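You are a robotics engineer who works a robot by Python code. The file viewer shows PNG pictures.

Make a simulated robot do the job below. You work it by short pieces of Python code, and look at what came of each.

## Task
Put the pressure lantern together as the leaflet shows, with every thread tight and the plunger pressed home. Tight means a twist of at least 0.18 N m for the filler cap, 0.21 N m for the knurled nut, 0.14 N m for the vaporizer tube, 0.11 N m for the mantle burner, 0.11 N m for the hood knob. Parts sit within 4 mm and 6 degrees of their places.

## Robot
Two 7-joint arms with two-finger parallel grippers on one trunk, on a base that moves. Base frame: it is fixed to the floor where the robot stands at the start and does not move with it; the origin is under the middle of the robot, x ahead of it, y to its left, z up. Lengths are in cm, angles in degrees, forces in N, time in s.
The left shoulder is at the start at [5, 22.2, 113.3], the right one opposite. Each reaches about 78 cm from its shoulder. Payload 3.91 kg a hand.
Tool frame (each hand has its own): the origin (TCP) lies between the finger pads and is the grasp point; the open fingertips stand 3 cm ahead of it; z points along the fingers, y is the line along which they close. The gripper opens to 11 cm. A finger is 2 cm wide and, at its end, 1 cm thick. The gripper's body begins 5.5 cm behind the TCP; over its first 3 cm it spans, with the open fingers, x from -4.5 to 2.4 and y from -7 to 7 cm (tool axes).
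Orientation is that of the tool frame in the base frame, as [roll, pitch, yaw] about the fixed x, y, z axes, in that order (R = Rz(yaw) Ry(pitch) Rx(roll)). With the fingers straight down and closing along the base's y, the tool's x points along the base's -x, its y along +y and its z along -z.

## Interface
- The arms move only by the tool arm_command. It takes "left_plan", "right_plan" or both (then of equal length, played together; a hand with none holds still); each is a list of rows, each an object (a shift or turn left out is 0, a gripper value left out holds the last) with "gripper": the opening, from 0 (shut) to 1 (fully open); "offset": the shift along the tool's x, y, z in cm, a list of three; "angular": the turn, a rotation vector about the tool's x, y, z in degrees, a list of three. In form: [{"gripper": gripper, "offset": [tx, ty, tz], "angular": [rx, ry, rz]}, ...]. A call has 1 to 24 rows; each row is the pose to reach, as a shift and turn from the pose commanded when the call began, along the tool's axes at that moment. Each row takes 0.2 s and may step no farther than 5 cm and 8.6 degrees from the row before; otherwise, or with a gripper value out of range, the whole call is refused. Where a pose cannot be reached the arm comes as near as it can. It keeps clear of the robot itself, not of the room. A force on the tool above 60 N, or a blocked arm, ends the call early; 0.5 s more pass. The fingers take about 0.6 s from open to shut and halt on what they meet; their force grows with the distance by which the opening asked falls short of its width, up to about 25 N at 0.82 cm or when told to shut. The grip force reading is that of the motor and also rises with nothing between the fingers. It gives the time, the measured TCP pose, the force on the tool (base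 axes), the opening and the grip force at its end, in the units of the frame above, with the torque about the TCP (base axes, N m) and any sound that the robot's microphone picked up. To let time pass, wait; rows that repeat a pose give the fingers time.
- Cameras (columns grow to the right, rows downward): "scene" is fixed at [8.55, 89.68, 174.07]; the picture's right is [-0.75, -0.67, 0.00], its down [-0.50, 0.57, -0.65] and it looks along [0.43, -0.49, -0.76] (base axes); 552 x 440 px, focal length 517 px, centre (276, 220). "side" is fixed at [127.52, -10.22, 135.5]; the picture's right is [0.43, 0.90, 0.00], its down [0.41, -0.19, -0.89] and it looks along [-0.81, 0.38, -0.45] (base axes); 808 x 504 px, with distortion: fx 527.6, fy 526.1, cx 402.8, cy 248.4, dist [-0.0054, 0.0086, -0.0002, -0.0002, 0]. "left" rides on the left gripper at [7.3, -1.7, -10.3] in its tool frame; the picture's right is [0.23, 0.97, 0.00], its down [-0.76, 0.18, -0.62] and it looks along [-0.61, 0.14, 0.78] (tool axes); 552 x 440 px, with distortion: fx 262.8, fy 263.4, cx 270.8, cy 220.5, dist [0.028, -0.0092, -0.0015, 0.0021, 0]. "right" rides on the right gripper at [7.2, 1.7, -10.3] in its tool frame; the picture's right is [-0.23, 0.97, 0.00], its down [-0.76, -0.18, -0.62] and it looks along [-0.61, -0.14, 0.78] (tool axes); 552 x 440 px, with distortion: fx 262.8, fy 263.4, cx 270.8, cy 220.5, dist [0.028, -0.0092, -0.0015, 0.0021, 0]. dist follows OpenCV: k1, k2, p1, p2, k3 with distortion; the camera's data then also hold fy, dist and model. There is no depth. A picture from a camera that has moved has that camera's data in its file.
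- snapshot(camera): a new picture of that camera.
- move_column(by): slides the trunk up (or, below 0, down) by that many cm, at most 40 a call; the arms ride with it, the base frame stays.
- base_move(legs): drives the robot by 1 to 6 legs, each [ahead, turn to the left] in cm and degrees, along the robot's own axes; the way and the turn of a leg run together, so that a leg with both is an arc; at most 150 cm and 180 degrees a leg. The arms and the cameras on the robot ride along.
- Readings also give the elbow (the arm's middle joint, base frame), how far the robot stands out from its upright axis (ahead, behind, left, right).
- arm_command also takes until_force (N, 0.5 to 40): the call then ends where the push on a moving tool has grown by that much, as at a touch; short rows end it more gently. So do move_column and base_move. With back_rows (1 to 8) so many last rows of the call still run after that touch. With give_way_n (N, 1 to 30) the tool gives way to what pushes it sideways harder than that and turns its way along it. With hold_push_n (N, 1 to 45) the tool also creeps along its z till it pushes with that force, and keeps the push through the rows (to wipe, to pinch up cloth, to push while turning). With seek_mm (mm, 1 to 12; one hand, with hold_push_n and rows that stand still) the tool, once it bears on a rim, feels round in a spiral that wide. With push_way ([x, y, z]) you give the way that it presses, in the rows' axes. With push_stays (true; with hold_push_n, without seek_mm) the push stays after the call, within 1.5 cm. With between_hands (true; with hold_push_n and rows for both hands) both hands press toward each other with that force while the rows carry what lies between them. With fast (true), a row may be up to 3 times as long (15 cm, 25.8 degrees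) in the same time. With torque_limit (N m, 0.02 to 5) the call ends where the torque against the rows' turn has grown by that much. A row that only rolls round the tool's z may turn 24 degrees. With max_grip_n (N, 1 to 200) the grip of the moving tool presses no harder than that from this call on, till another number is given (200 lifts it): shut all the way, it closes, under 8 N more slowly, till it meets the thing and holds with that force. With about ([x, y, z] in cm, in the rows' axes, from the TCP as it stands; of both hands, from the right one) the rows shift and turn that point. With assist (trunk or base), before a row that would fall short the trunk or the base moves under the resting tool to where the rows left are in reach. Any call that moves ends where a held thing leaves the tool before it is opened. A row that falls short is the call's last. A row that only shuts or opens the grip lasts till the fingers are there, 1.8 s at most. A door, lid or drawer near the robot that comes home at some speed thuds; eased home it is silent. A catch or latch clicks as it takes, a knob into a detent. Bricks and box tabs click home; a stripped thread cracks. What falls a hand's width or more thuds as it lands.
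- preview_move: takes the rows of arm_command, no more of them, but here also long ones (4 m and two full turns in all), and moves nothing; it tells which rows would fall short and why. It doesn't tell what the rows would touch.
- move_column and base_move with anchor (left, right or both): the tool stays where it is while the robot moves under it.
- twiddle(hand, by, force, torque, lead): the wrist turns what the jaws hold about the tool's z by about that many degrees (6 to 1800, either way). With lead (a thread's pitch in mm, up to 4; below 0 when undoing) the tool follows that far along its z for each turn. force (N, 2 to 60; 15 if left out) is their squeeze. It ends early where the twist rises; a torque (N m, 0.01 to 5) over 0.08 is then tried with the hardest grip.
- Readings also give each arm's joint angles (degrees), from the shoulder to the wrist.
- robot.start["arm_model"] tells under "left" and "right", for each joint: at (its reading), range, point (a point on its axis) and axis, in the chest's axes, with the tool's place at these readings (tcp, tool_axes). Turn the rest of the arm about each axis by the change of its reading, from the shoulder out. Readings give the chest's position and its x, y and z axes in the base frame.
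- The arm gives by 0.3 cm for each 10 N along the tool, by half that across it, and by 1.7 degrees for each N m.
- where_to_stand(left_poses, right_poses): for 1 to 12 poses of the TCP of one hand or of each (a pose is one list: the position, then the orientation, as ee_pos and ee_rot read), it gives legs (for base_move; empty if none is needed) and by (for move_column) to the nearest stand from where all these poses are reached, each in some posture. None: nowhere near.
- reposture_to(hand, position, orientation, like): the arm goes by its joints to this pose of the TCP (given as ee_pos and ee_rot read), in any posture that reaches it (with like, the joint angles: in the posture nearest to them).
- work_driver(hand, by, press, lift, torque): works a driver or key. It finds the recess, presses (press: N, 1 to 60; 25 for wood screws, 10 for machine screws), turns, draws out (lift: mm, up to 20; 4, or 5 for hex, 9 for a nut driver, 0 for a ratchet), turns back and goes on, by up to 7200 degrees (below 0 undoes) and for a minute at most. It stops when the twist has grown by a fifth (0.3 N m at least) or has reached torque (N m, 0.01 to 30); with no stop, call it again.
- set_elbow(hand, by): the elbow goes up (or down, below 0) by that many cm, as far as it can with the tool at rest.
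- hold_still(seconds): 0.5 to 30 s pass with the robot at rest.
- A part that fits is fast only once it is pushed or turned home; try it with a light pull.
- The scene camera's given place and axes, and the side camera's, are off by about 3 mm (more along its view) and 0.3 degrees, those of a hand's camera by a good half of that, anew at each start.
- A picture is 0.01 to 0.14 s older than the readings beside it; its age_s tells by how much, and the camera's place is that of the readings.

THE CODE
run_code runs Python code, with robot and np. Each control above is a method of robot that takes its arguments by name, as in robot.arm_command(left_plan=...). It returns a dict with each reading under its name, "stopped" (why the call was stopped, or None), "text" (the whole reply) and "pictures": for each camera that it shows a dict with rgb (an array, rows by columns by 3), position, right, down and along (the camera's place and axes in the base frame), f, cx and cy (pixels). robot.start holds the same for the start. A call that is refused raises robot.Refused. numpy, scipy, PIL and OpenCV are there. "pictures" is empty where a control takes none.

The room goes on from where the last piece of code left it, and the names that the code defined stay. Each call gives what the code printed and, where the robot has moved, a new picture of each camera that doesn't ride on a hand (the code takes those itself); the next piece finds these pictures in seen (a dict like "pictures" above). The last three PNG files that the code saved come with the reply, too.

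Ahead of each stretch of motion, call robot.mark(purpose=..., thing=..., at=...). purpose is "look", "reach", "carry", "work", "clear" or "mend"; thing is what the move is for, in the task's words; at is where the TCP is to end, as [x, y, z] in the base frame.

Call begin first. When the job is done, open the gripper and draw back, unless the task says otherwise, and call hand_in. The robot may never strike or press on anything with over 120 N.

Request:
begin()

```text
The code runs in /workdir/runs/start0.
time: 0.0
left_ee_pos: [33.55, 34.07, 115.02]
left_ee_rot: [-180.0, 0.0, -180.0]
left_wrist_force: [0.3, 0.0, -0.3]
left_ft_torque: [0.02, -0.01, -0.02]
left_gripper_width: 10.99
left_grip_force: 0.1
left_joint angles: [-4.3, 122.6, 25.4, 109.1, 127.3, -95.8, 29.8]
left_elbow: [8.09, 46.73, 129.81]
right_ee_pos: [33.87, 4.36, 116.34]
right_ee_rot: [179.9, 0.0, 179.9]
right_wrist_force: [-0.1, 0.1, 0.0]
right_ft_torque: [0.02, -0.01, 0.01]
right_gripper_width: 11.0
right_grip_force: 0.1
right_joint angles: [112.1, 4.5, -71.8, 87.8, -67.4, 109.4, -89.2]
right_elbow: [32.52, -22.45, 124.87]
trunk travel left (down, up): [-37.5, 10.7]
robot x, y, heading: [0.14, -0.12, -0.1]
stands out: [39.5, 29.3, 54.2, 29.3]
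chest position: [-0.0, 0.04, 113.33]
chest axes: [[1.0, 0.0, 0.0], [0.0, 1.0, 0.0], [0.0, 0.0, 1.0]]
at 0 s; pictures: scene, side
```

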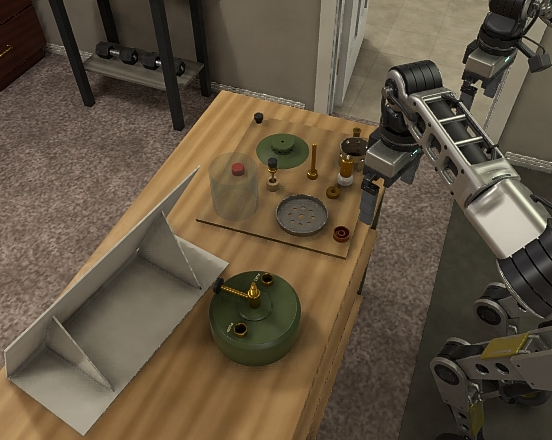

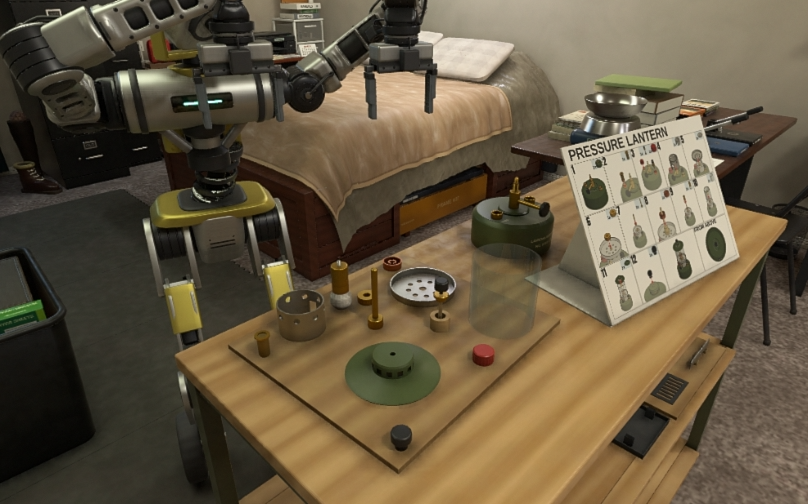

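```python
from PIL import Image
import cv2, json
print(robot.start.keys())
for k,v in robot.start.items():
    if k not in ('pictures','text'): print(k, v)
pics=robot.start['pictures']
for k,v in pics.items():
    print(k,{a:(b if a!='rgb' else b.shape) for a,b in v.items()})
def crop(p,box,s,name):
    im=Image.fromarray(p['rgb'] if isinstance(p,dict) else p).crop(box)
    im=im.resize((int(im.width*s),int(im.height*s)),Image.LANCZOS)
    im.save(name)
crop(pics['side'],(550,105,750,335),6,'leaf.png')
crop(pics['side'],(220,170,580,480),4,'parts.png')
crop(pics['scene'],(180,90,400,380),5,'scene.png')
```

```text
dict_keys(['stopped', 'text', 'time', 'left_ee_pos', 'left_ee_rot', 'left_wrist_force', 'left_ft_torque', 'left_gripper_width', 'left_grip_force', 'left_joint angles', 'left_elbow', 'right_ee_pos', 'right_ee_rot', 'right_wrist_force', 'right_ft_torque', 'right_gripper_width', 'right_grip_force', 'right_joint angles', 'right_elbow', 'trunk travel left (down, up)', 'robot x, y, heading', 'stands out', 'chest position', 'chest axes', 'pictures', 'arm_model'])
stopped None
time 0.0
left_ee_pos [33.55, 34.07, 115.02]
left_ee_rot [-180.0, 0.0, -180.0]
left_wrist_force [0.3, 0.0, -0.3]
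left_ft_torque [0.02, -0.01, -0.02]
left_gripper_width 10.99
left_grip_force 0.1
left_joint angles [-4.3, 122.6, 25.4, 109.1, 127.3, -95.8, 29.8]
left_elbow [8.09, 46.73, 129.81]
right_ee_pos [33.87, 4.36, 116.34]
right_ee_rot [179.9, 0.0, 179.9]
right_wrist_force [-0.1, 0.1, 0.0]
right_ft_torque [0.02, -0.01, 0.01]
right_gripper_width 11.0
right_grip_force 0.1
right_joint angles [112.1, 4.5, -71.8, 87.8, -67.4, 109.4, -89.2]
right_elbow [32.52, -22.45, 124.87]
trunk travel left (down, up) [-37.5, 10.7]
robot x, y, heading [0.14, -0.12, -0.1]
stands out [39.5, 29.3, 54.2, 29.3]
chest position [-0.0, 0.04, 113.33]
chest axes [[1.0, 0.0, 0.0], [0.0, 1.0, 0.0], [0.0, 0.0, 1.0]]
arm_model {'left': {'at': [-4.31, 122.57, 25.4, 109.06, 127.29, -95.8, 29.76], 'range': [[-66.0, 170.0], [-23.0, 147.0], [-147.0, 147.0], [2.0, 144.0], [-164.0, 164.0], [-115.0, 115.0], [-172.0, 172.0]], 'point': [[5.0, 15.78, 0.0], [5.0, 22.22, 0.0], [5.36, 29.75, 4.79], [8.06, 46.84, 16.56], [16.7, 43.74, 18.7], [33.62, 34.07, 20.68], [33.62, 34.07, 15.18]], 'axis': [[0.0, -1.0, 0.0], [0.9972, 0.0, -0.0752], [-0.0405, -0.8428, -0.5368], [0.3704, 0.4863, -0.7914], [-0.8639, 0.4935, -0.1012], [-0.496, -0.8683, -0.0001], [-0.0001, 0.0, 1.0]], 'slides': [False, False, False, False, False, False, False], 'tcp': [33.63, 34.07, 1.68], 'tool_axes': [[-1.0, -0.0005, -0.0001], [-0.0005, 1.0, 0.0], [0.0001, 0.0, -1.0]]}, 'right': {'at': [112.05, 4.47, -71.76, 87.8, -67.44, 109.39, -89.19], 'range': [[-66.0, 170.0], [-23.0, 147.0], [-147.0, 147.0], [2.0, 144.0], [-164.0, 164.0], [-115.0, 115.0], [-172.0, 172.0]], 'point': [[5.0, -15.78, 0.0], [5.0, -22.22, 0.0], [13.25, -22.92, 3.34], [32.4, -22.65, 11.77], [34.13, -14.18, 15.56], [33.86, 4.29, 22.06], [33.86, 4.29, 16.56]], 'axis': [[0.0, -1.0, 0.0], [0.3754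, 0.0, -0.9268], [0.924, -0.0779, 0.3743], [-0.3792, -0.312, 0.8711], [-0.0135, 0.9432, 0.3319], [-0.9999, -0.0143, 0.0001], [-0.0001, 0.0, -1.0]], 'slides': [False, False, False, False, False, False, False], 'tcp': [33.86, 4.29, 3.06], 'tool_axes': [[-1.0, -0.0002, 0.0001], [-0.0002, 1.0, 0.0], [-0.0001, 0.0, -1.0]]}}
scene {'position': array([  8.55,  89.68, 174.07]), 'right': array([-0.7466, -0.6653,  0.    ]), 'down': array([-0.5042,  0.5659, -0.6524]), 'along': array([ 0.434 , -0.4871, -0.7579]), 'f': 517.0, 'cx': 276.0, 'cy': 220.0, 'age_s': 0.059, 'rgb': (440, 552, 3)}
right {'position': array([ 26.59,   5.96, 126.66]), 'right': array([ 2.258e-01,  9.742e-01, -4.000e-04]), 'down': array([ 0.7625, -0.1765,  0.6224]), 'along': array([ 0.6063, -0.1409, -0.7826]), 'f': 262.8, 'cx': 270.8, 'cy': 220.5, 'fy': 263.4, 'dist': array([ 0.028 , -0.0092, -0.0015,  0.0021,  0.    ]), 'model': 'radial', 'age_s': 0.033, 'rgb': (440, 552, 3)}
left {'position': array([ 26.46,  32.48, 125.35]), 'right': array([-2.282e-01,  9.736e-01, -2.000e-04]), 'down': array([0.7622, 0.1787, 0.6221]), 'along': array([ 0.6058,  0.1418, -0.783 ]), 'f': 262.8, 'cx': 270.8, 'cy': 220.5, 'fy': 263.4, 'dist': array([ 0.028 , -0.0092, -0.0015,  0.0021,  0.    ]), 'model': 'radial', 'age_s': 0.022, 'rgb': (440, 552, 3)}
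side {'position': array([127.52, -10.22, 135.5 ]), 'right': array([0.4274, 0.904 , 0.    ]), 'down': array([ 0.4092, -0.1935, -0.8917]), 'along': array([-0.8061,  0.3811, -0.4526]), 'f': 527.6, 'cx': 402.8, 'cy': 248.4, 'fy': 526.1, 'dist': array([-0.0054,  0.0086, -0.0002, -0.0002,  0.    ]), 'model': 'radial', 'age_s': 0.076, 'rgb': (504, 808, 3)}
at 0 s; pictures: leaf.png, parts.png, scene.png
```

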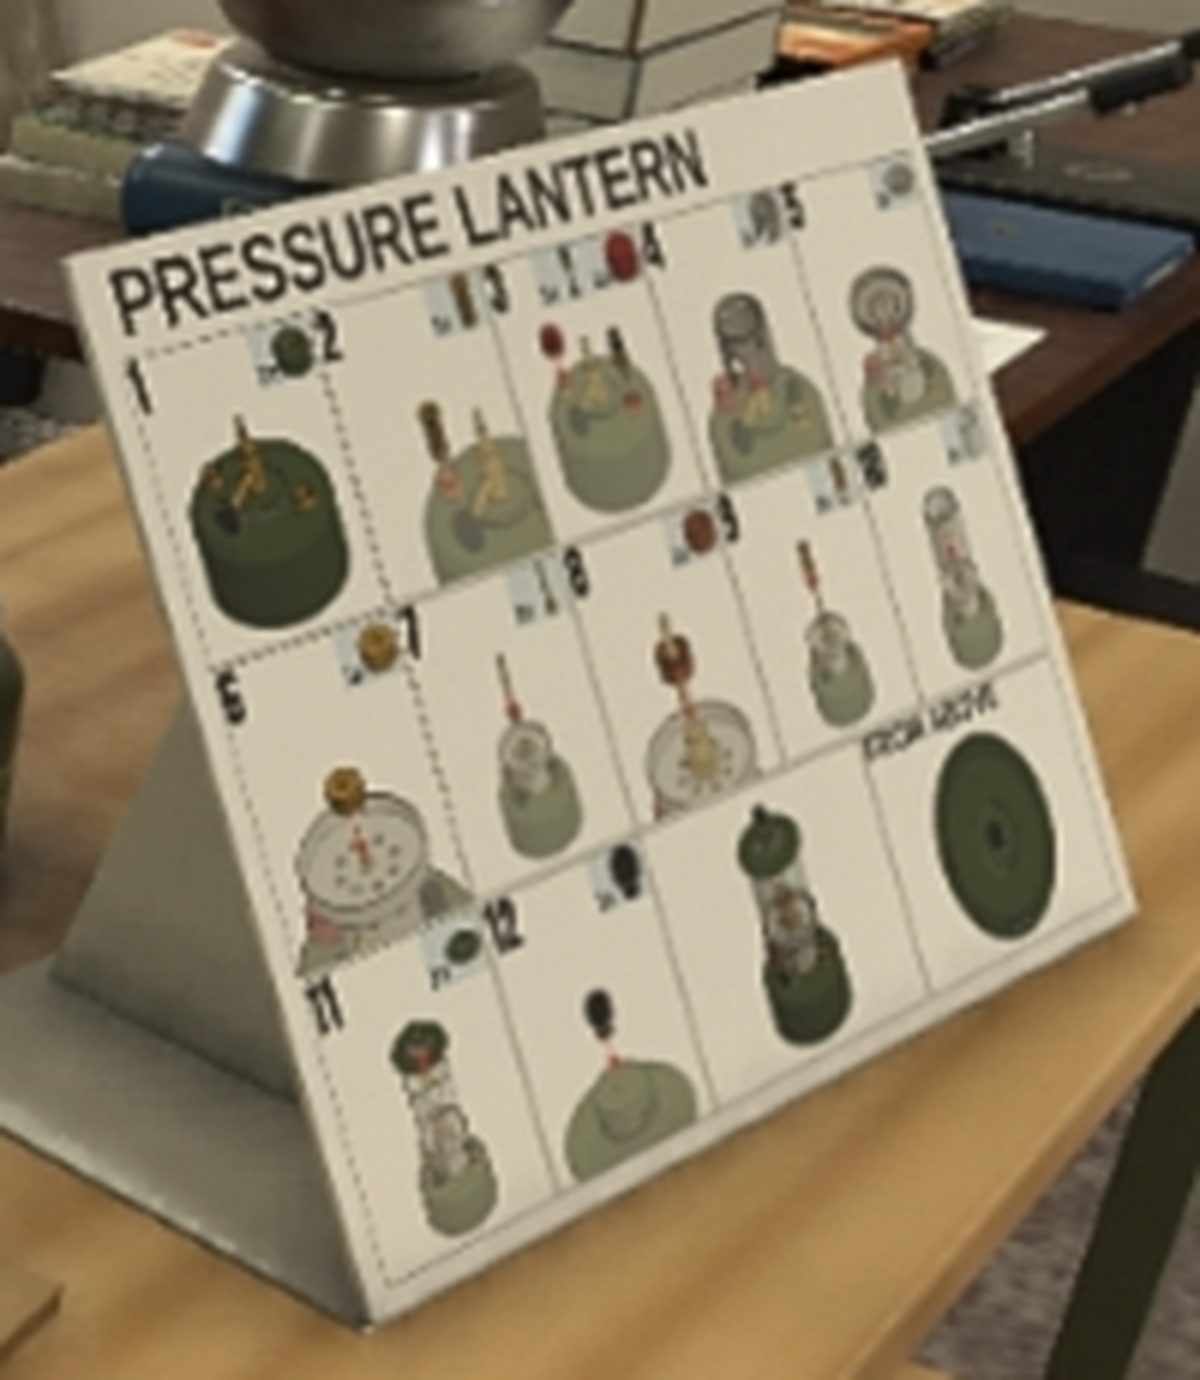

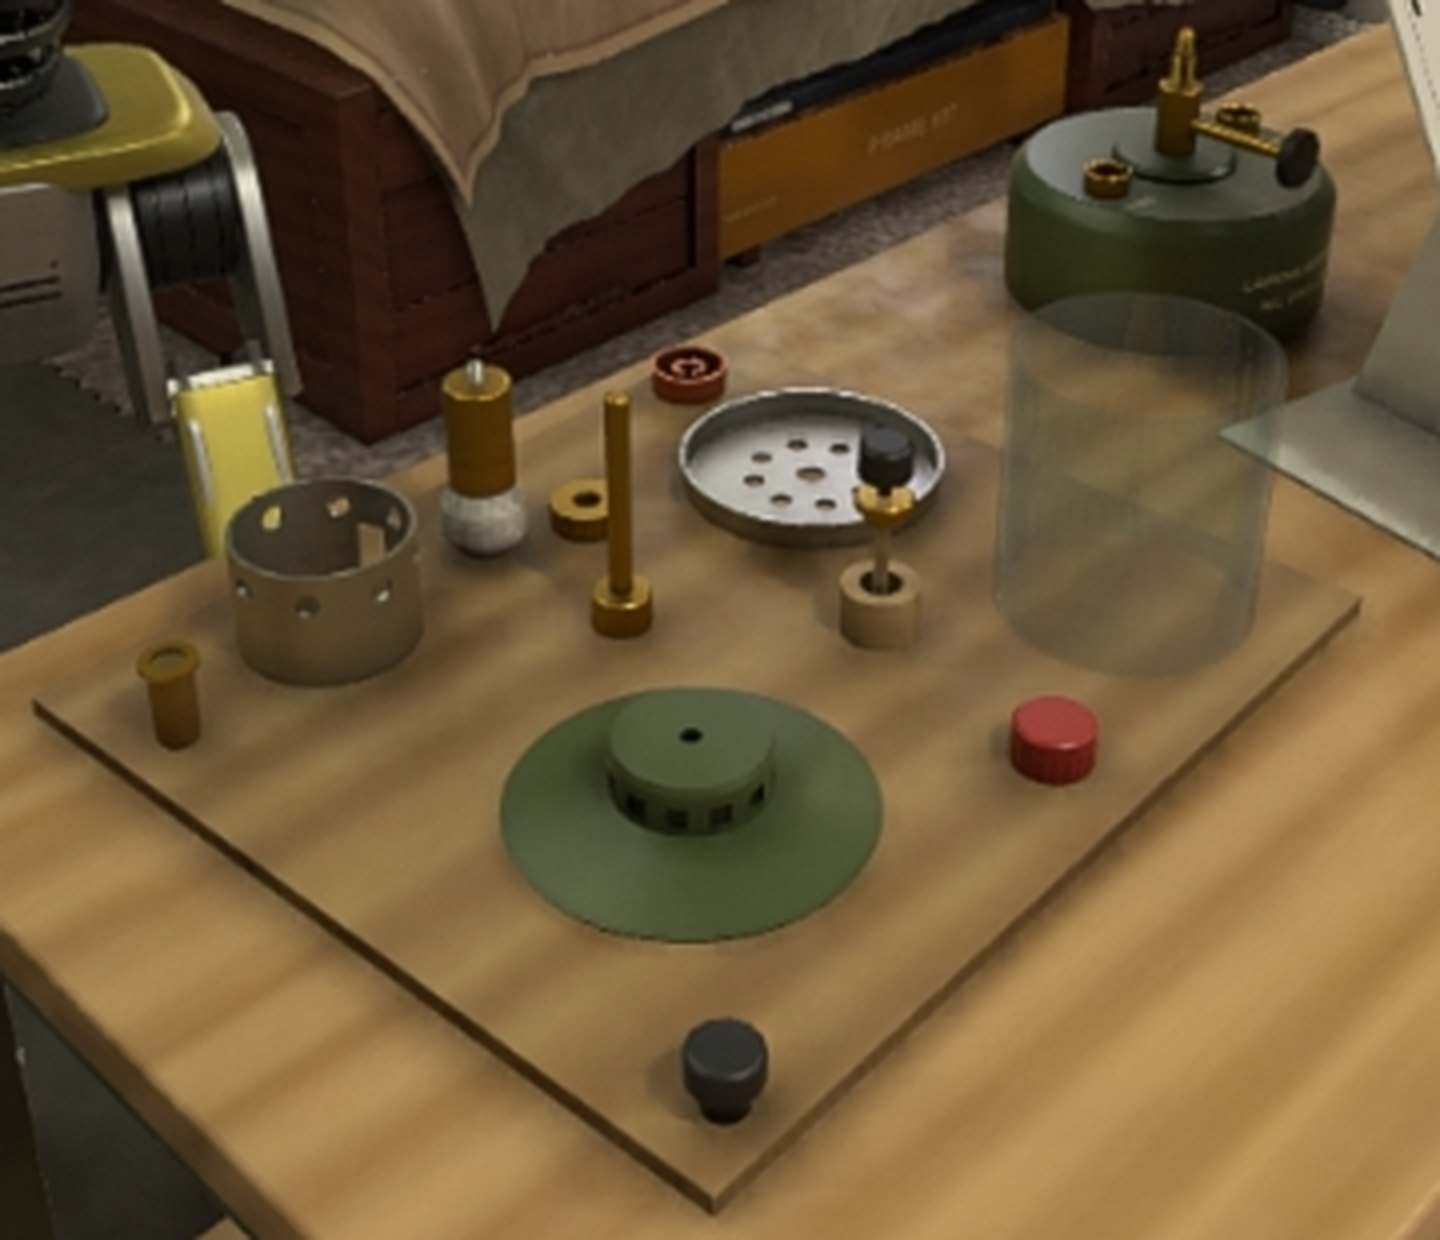

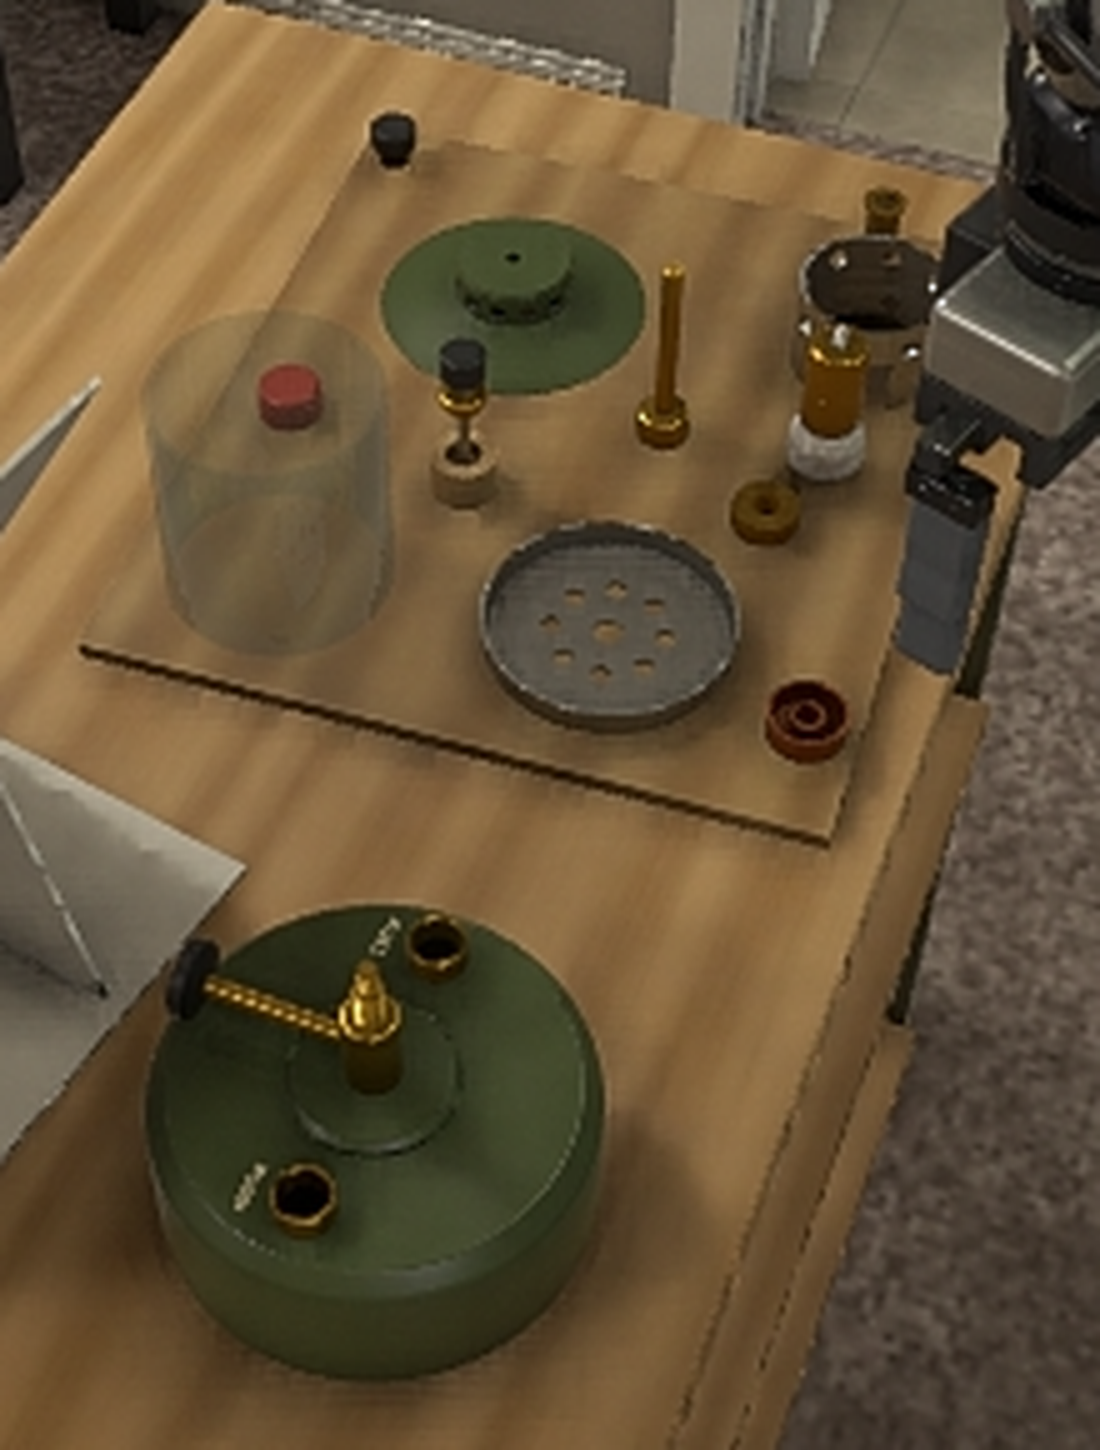

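```python
def snap(c,n=1):
    ps=[robot.snapshot(camera=c)['pictures'][c] for i in range(n)]
    p=dict(ps[-1]); 
    if n>1: p['rgb']=np.clip(np.mean([q['rgb'].astype(float) for q in ps],0)+.5,0,255).astype(np.uint8)
    return p
S0=snap('side',8); C0=snap('scene',8); L0=snap('left',4); R0=snap('right',4)
crop(L0,(0,0,552,440),2.5,'l.png'); crop(R0,(0,0,552,440),2.5,'r.png')
# rectify leaflet
src=np.float32([[550+65/6,105+258/6],[550+900/6,105+60/6],[550+1138/6,105+912/6],[550+372/6,105+1325/6]])-0.5
W,H=1800,1300
M=cv2.getPerspectiveTransform(src,np.float32([[0,0],[W,0],[W,H],[0,H]]))
lf=cv2.warpPerspective(S0['rgb'],M,(W,H),flags=cv2.INTER_CUBIC)
Image.fromarray(lf).save('leaf.png')
```

```text
at 0 s; pictures: l.png, r.png, leaf.png
```

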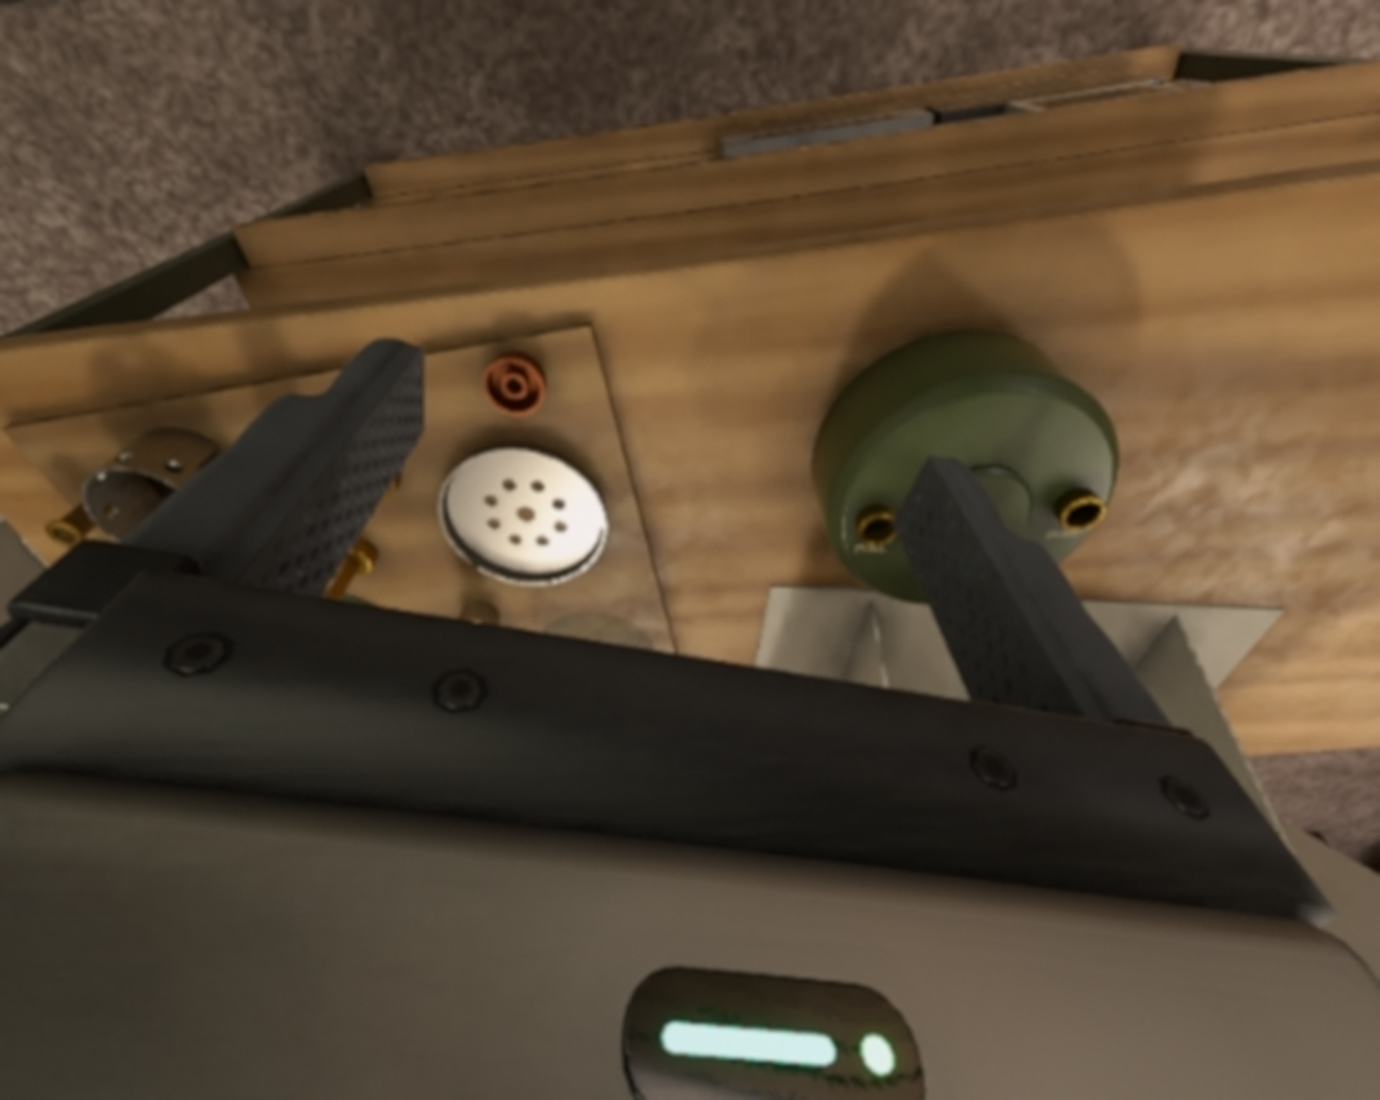

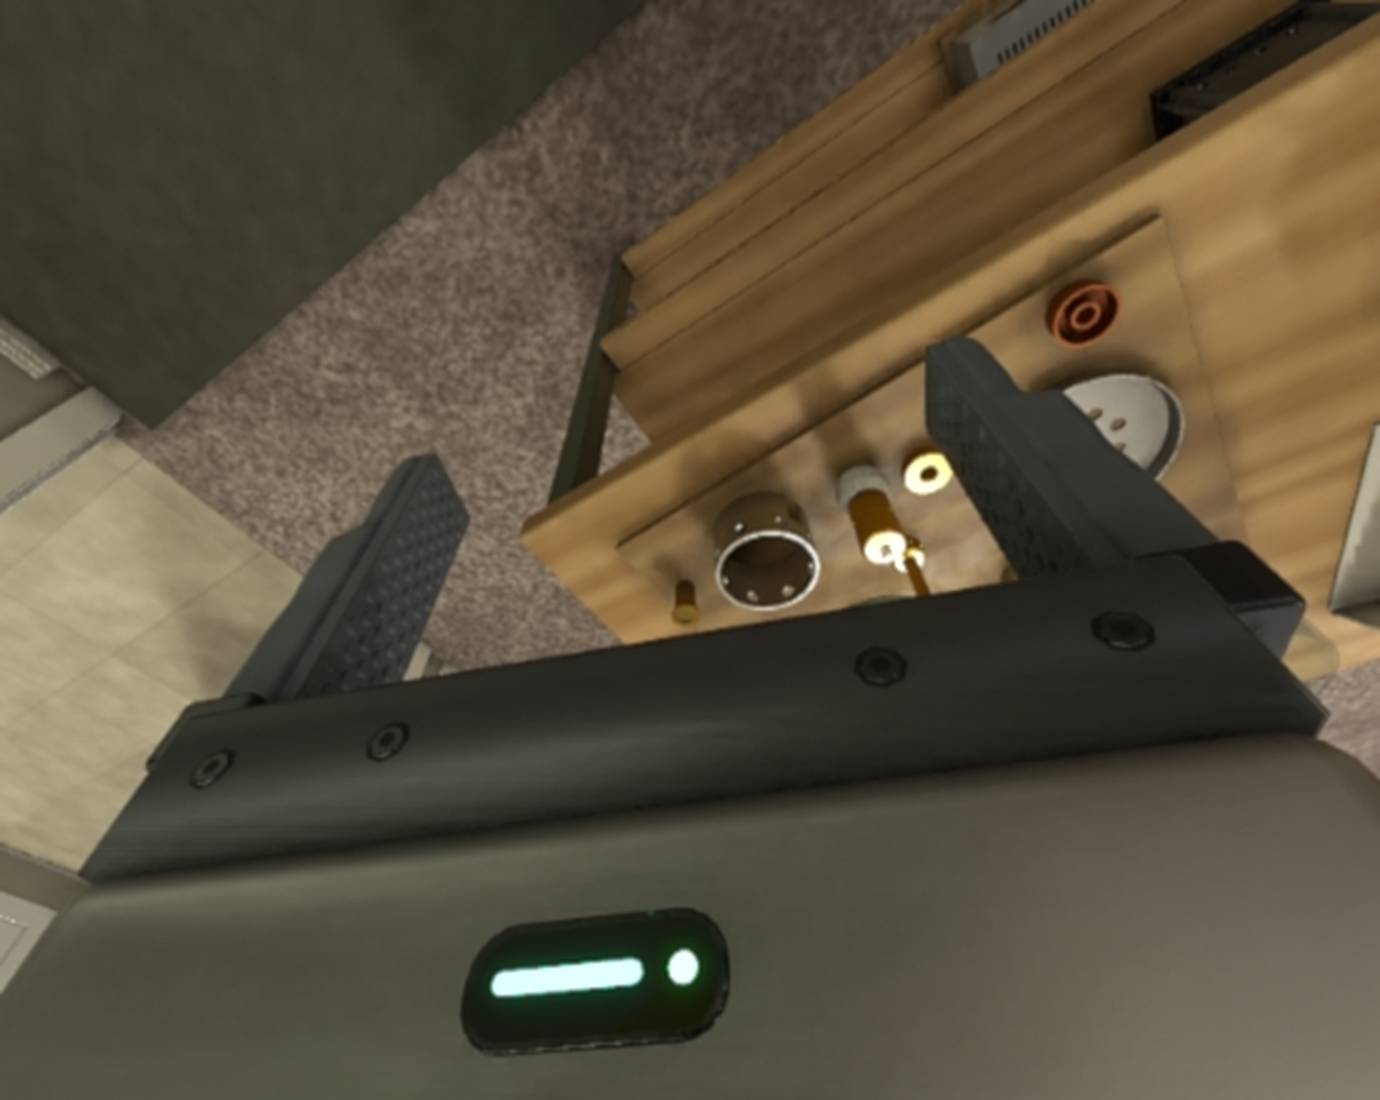

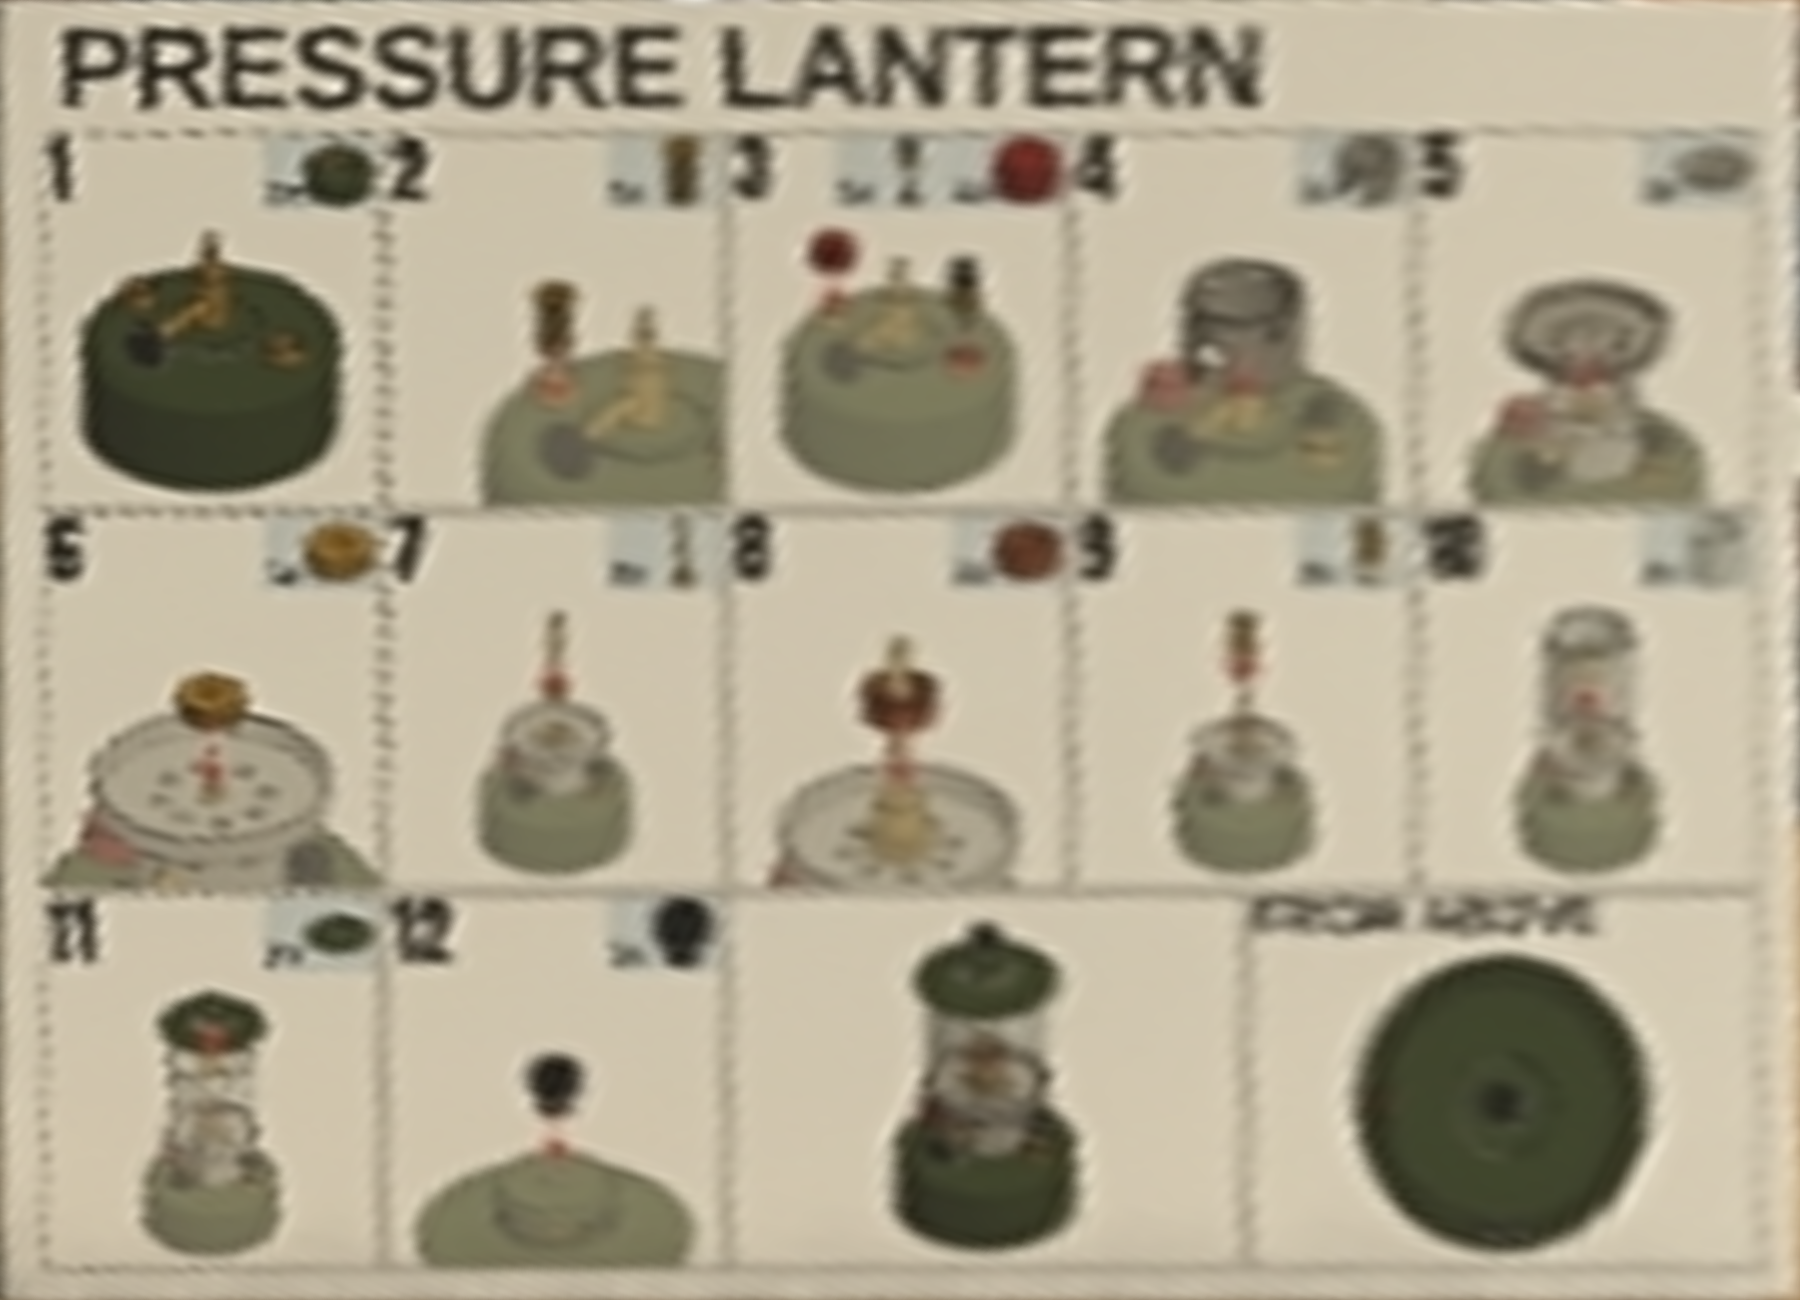

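```python
from PIL import ImageDraw
from scipy.spatial.transform import Rotation as Rot
from scipy.optimize import least_squares
np.set_printoptions(precision=3,suppress=True,linewidth=160)
def camR(p):
    R=np.array([p['right'],p['down'],p['along']],float)
    U,_,Vt=np.linalg.svd(R); return U@Vt
def camK(p):
    return np.array([[p['f'],0,p['cx']],[0,p.get('fy',p['f']),p['cy']],[0,0,1.]]), np.array(p.get('dist',np.zeros(5)),float)
def proj(p,X):
    X=np.asarray(X,float); sh=X.shape; X=X.reshape(-1,3)
    Y=(X-p['position'])@camR(p).T
    K,d=camK(p); x=Y[:,0]/Y[:,2]; y=Y[:,1]/Y[:,2]; r2=x*x+y*y
    k=1+d[0]*r2+d[1]*r2*r2+d[4]*r2**3
    xd=x*k+2*d[2]*x*y+d[3]*(r2+2*x*x); yd=y*k+d[2]*(r2+2*y*y)+2*d[3]*x*y
    return np.stack([K[0,0]*xd+K[0,2],K[1,1]*yd+K[1,2]],-1).reshape(sh[:-1]+(2,))
def ray(p,uv):
    K,d=camK(p); q=cv2.undistortPoints(np.float64([[uv]]),K,d)[0,0]
    v=camR(p).T@np.array([q[0],q[1],1]); return v/np.linalg.norm(v)
def atz(p,uv,z):
    v=ray(p,uv); return p['position']+v*(z-p['position'][2])/v[2]
def tri(obs):
    A=np.zeros((3,3));b=np.zeros(3)
    for p,uv in obs:
        v=ray(p,uv); P=np.eye(3)-np.outer(v,v); A+=P; b+=P@p['position']
    X=np.linalg.solve(A,b)
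    return X,[np.round(proj(p,X)-uv,1) for p,uv in obs]
def zoom(p,box,s,name=None,pts=(),curves=(),step=10,gain=1.0):
    # pixel centres at integer coordinates
    x0,y0,x1,y1=box
    rgb=p['rgb']
    M=np.float32([[1/s,0,x0],[0,1/s,y0]])
    im=cv2.warpAffine(rgb,M,(int((x1-x0)*s),int((y1-y0)*s)),flags=cv2.INTER_CUBIC|cv2.WARP_INVERSE_MAP)
    if gain!=1: im=(255*(im/255.)**(1/gain)).astype(np.uint8)
    im=Image.fromarray(im); d=ImageDraw.Draw(im)
    for x in range(int(np.ceil(x0/step)*step),int(x1),step):
        d.line([((x-x0)*s,0),((x-x0)*s,8)],fill=(255,255,0)); d.text(((x-x0)*s+2,8),str(x),fill=(255,255,0))
    for y in range(int(np.ceil(y0/step)*step),int(y1),step):
        d.line([(0,(y-y0)*s),(8,(y-y0)*s)],fill=(255,255,0)); d.text((10,(y-y0)*s-5),str(y),fill=(255,255,0))
    for q in pts:
        q=np.asarray(q,float)
        u=proj(p,q) if len(q)==3 else q
        a,b=(u[0]-x0)*s,(u[1]-y0)*s
        d.line([(a-5,b),(a+5,b)],fill=(0,255,255)); d.line([(a,b-5),(a,b+5)],fill=(0,255,255))
    for c in curves:
        u=proj(p,c); 
        for t in u:
            a,b=(t[0]-x0)*s,(t[1]-y0)*s
            d.ellipse([a-1,b-1,a+1,b+1],fill=(0,255,255))
    if name: im.save(name)
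    return im
def circ(c,r,n=48):
    t=np.linspace(0,2*np.pi,n,endpoint=False)
    return np.asarray(c,float)+r*np.stack([np.cos(t),np.sin(t),0*t],-1)
def hcat(ims,name):
    W=sum(i.width for i in ims);H=max(i.height for i in ims)
    o=Image.new('RGB',(W,H));x=0
    for i in ims: o.paste(i,(x,0)); x+=i.width
    o.save(name); return o
zoom(S0,(465,170,565,260),12,'a.png',gain=1.3)
zoom(C0,(205,262,305,372),11,'b.png',gain=1.3)
zoom(L0,(315,125,455,245),9,'c.png',gain=1.3)
```

```text
at 0 s; pictures: a.png, b.png, c.png
```

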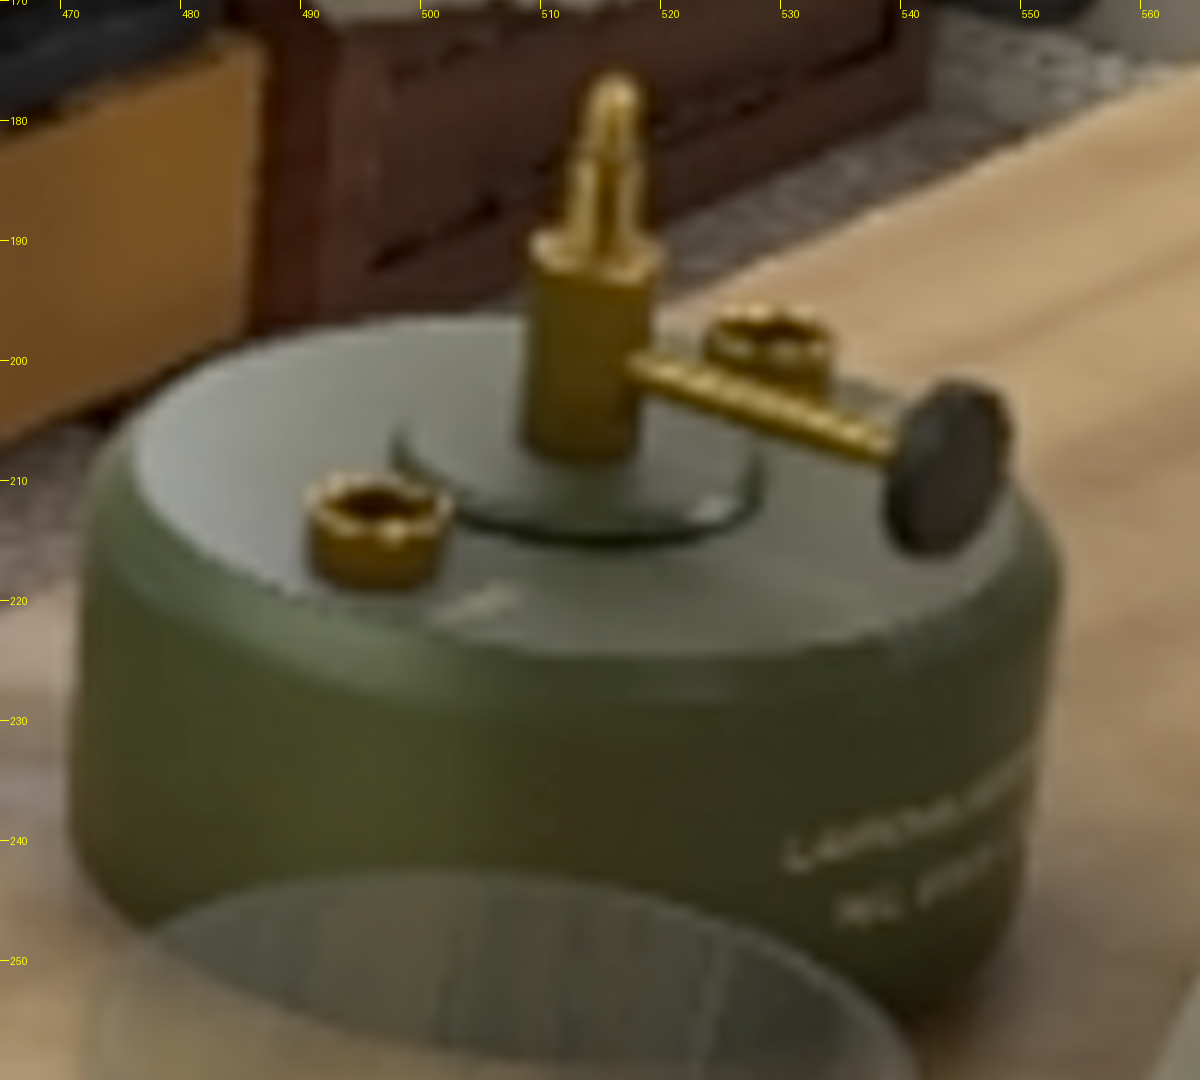

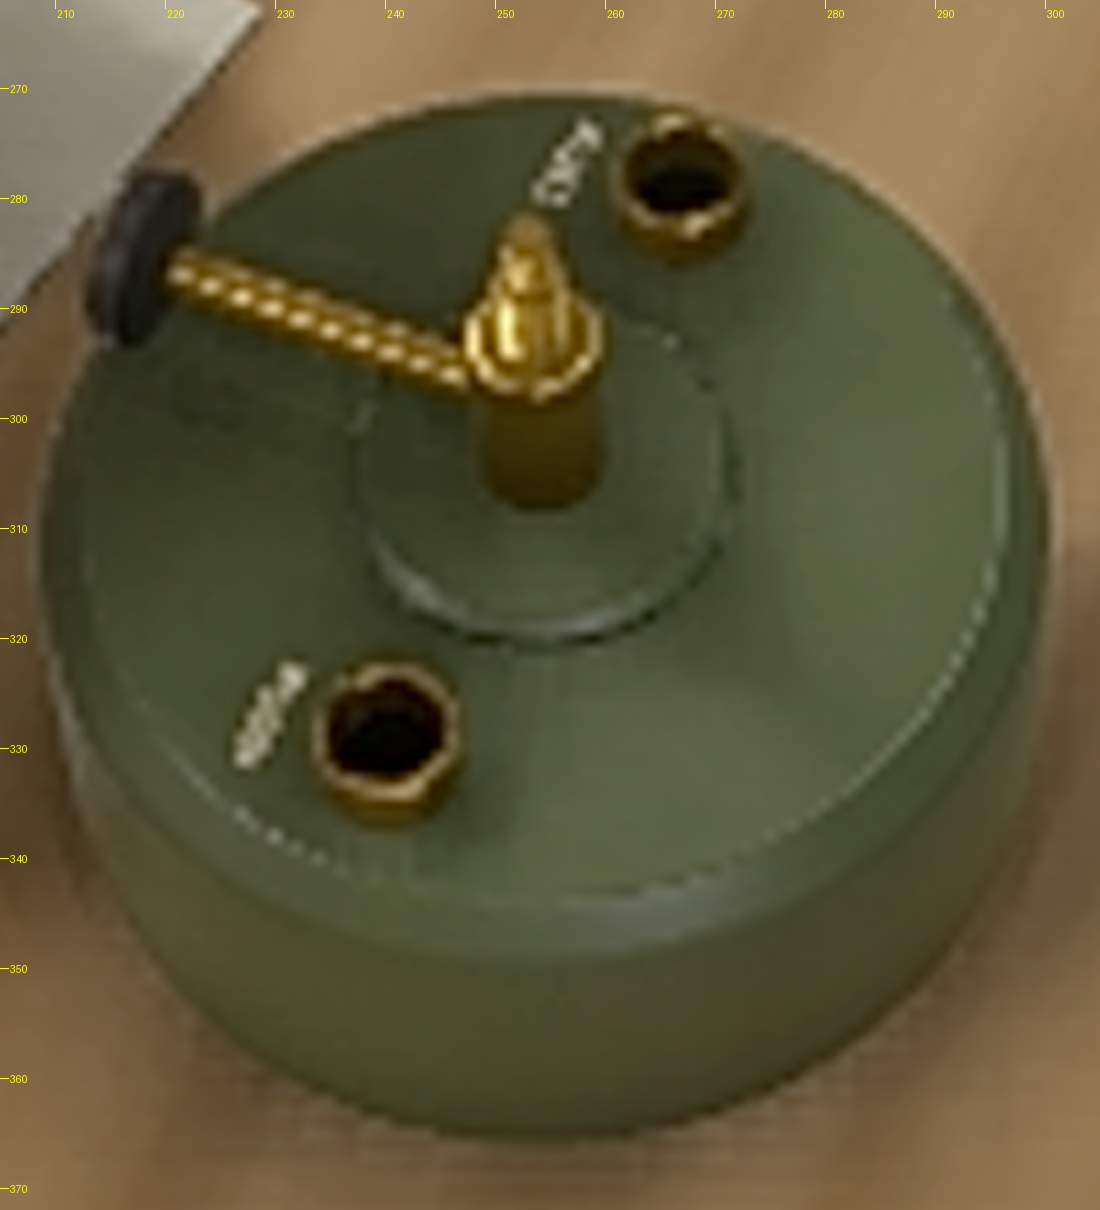

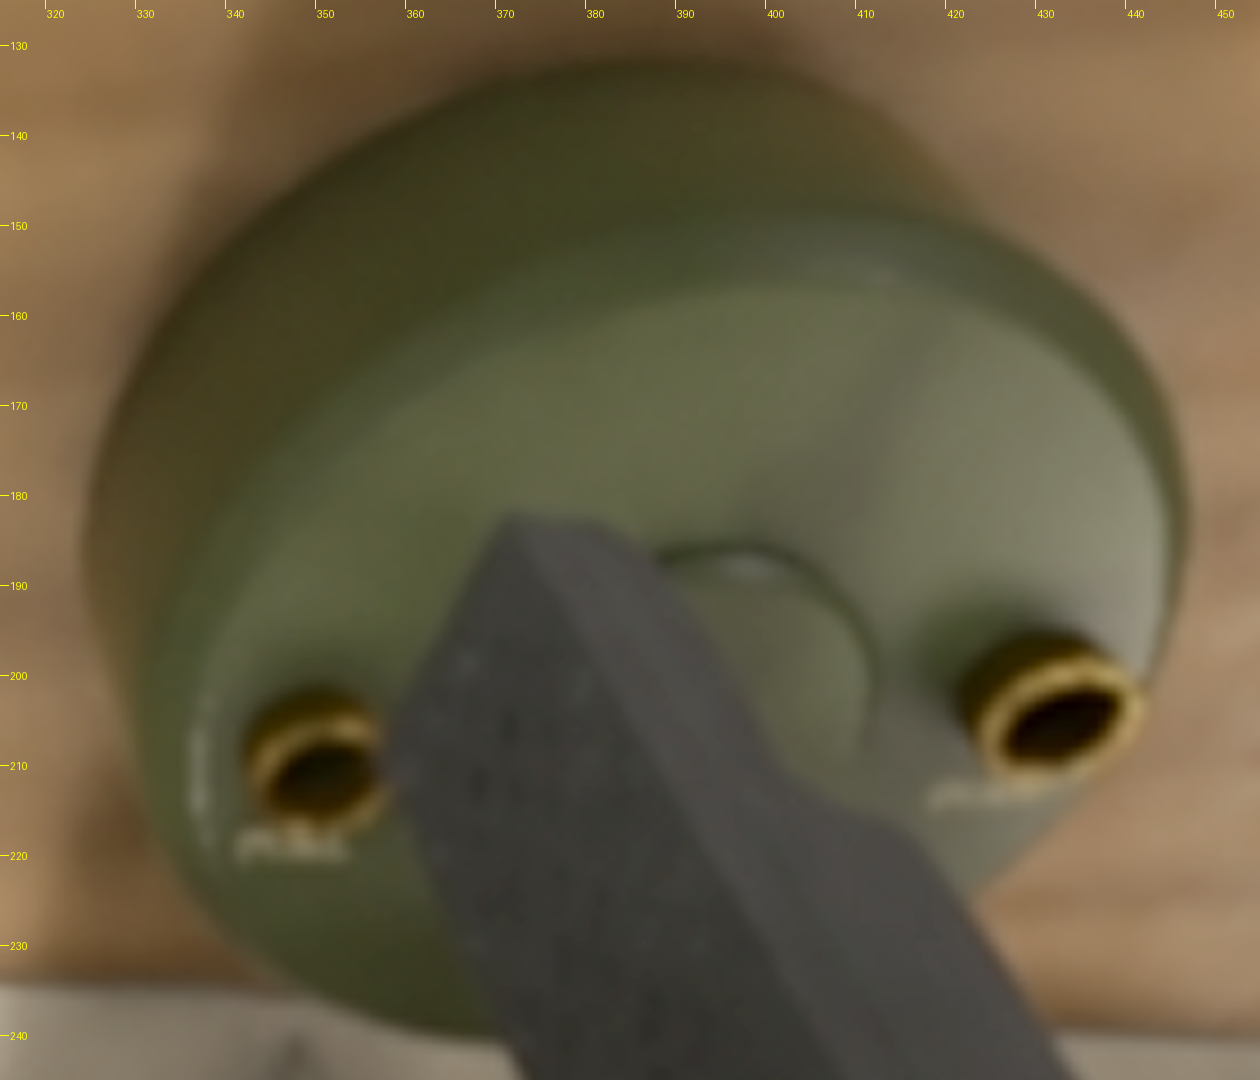

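```python
zoom(S0,(245,250,405,370),10,'a.png',gain=1.3)
zoom(C0,(295,115,385,255),10,'b.png',gain=1.3)
zoom(R0,(240,75,490,260),6,'c.png',gain=1.3)
```

```text
at 0 s; pictures: a.png, b.png, c.png
```

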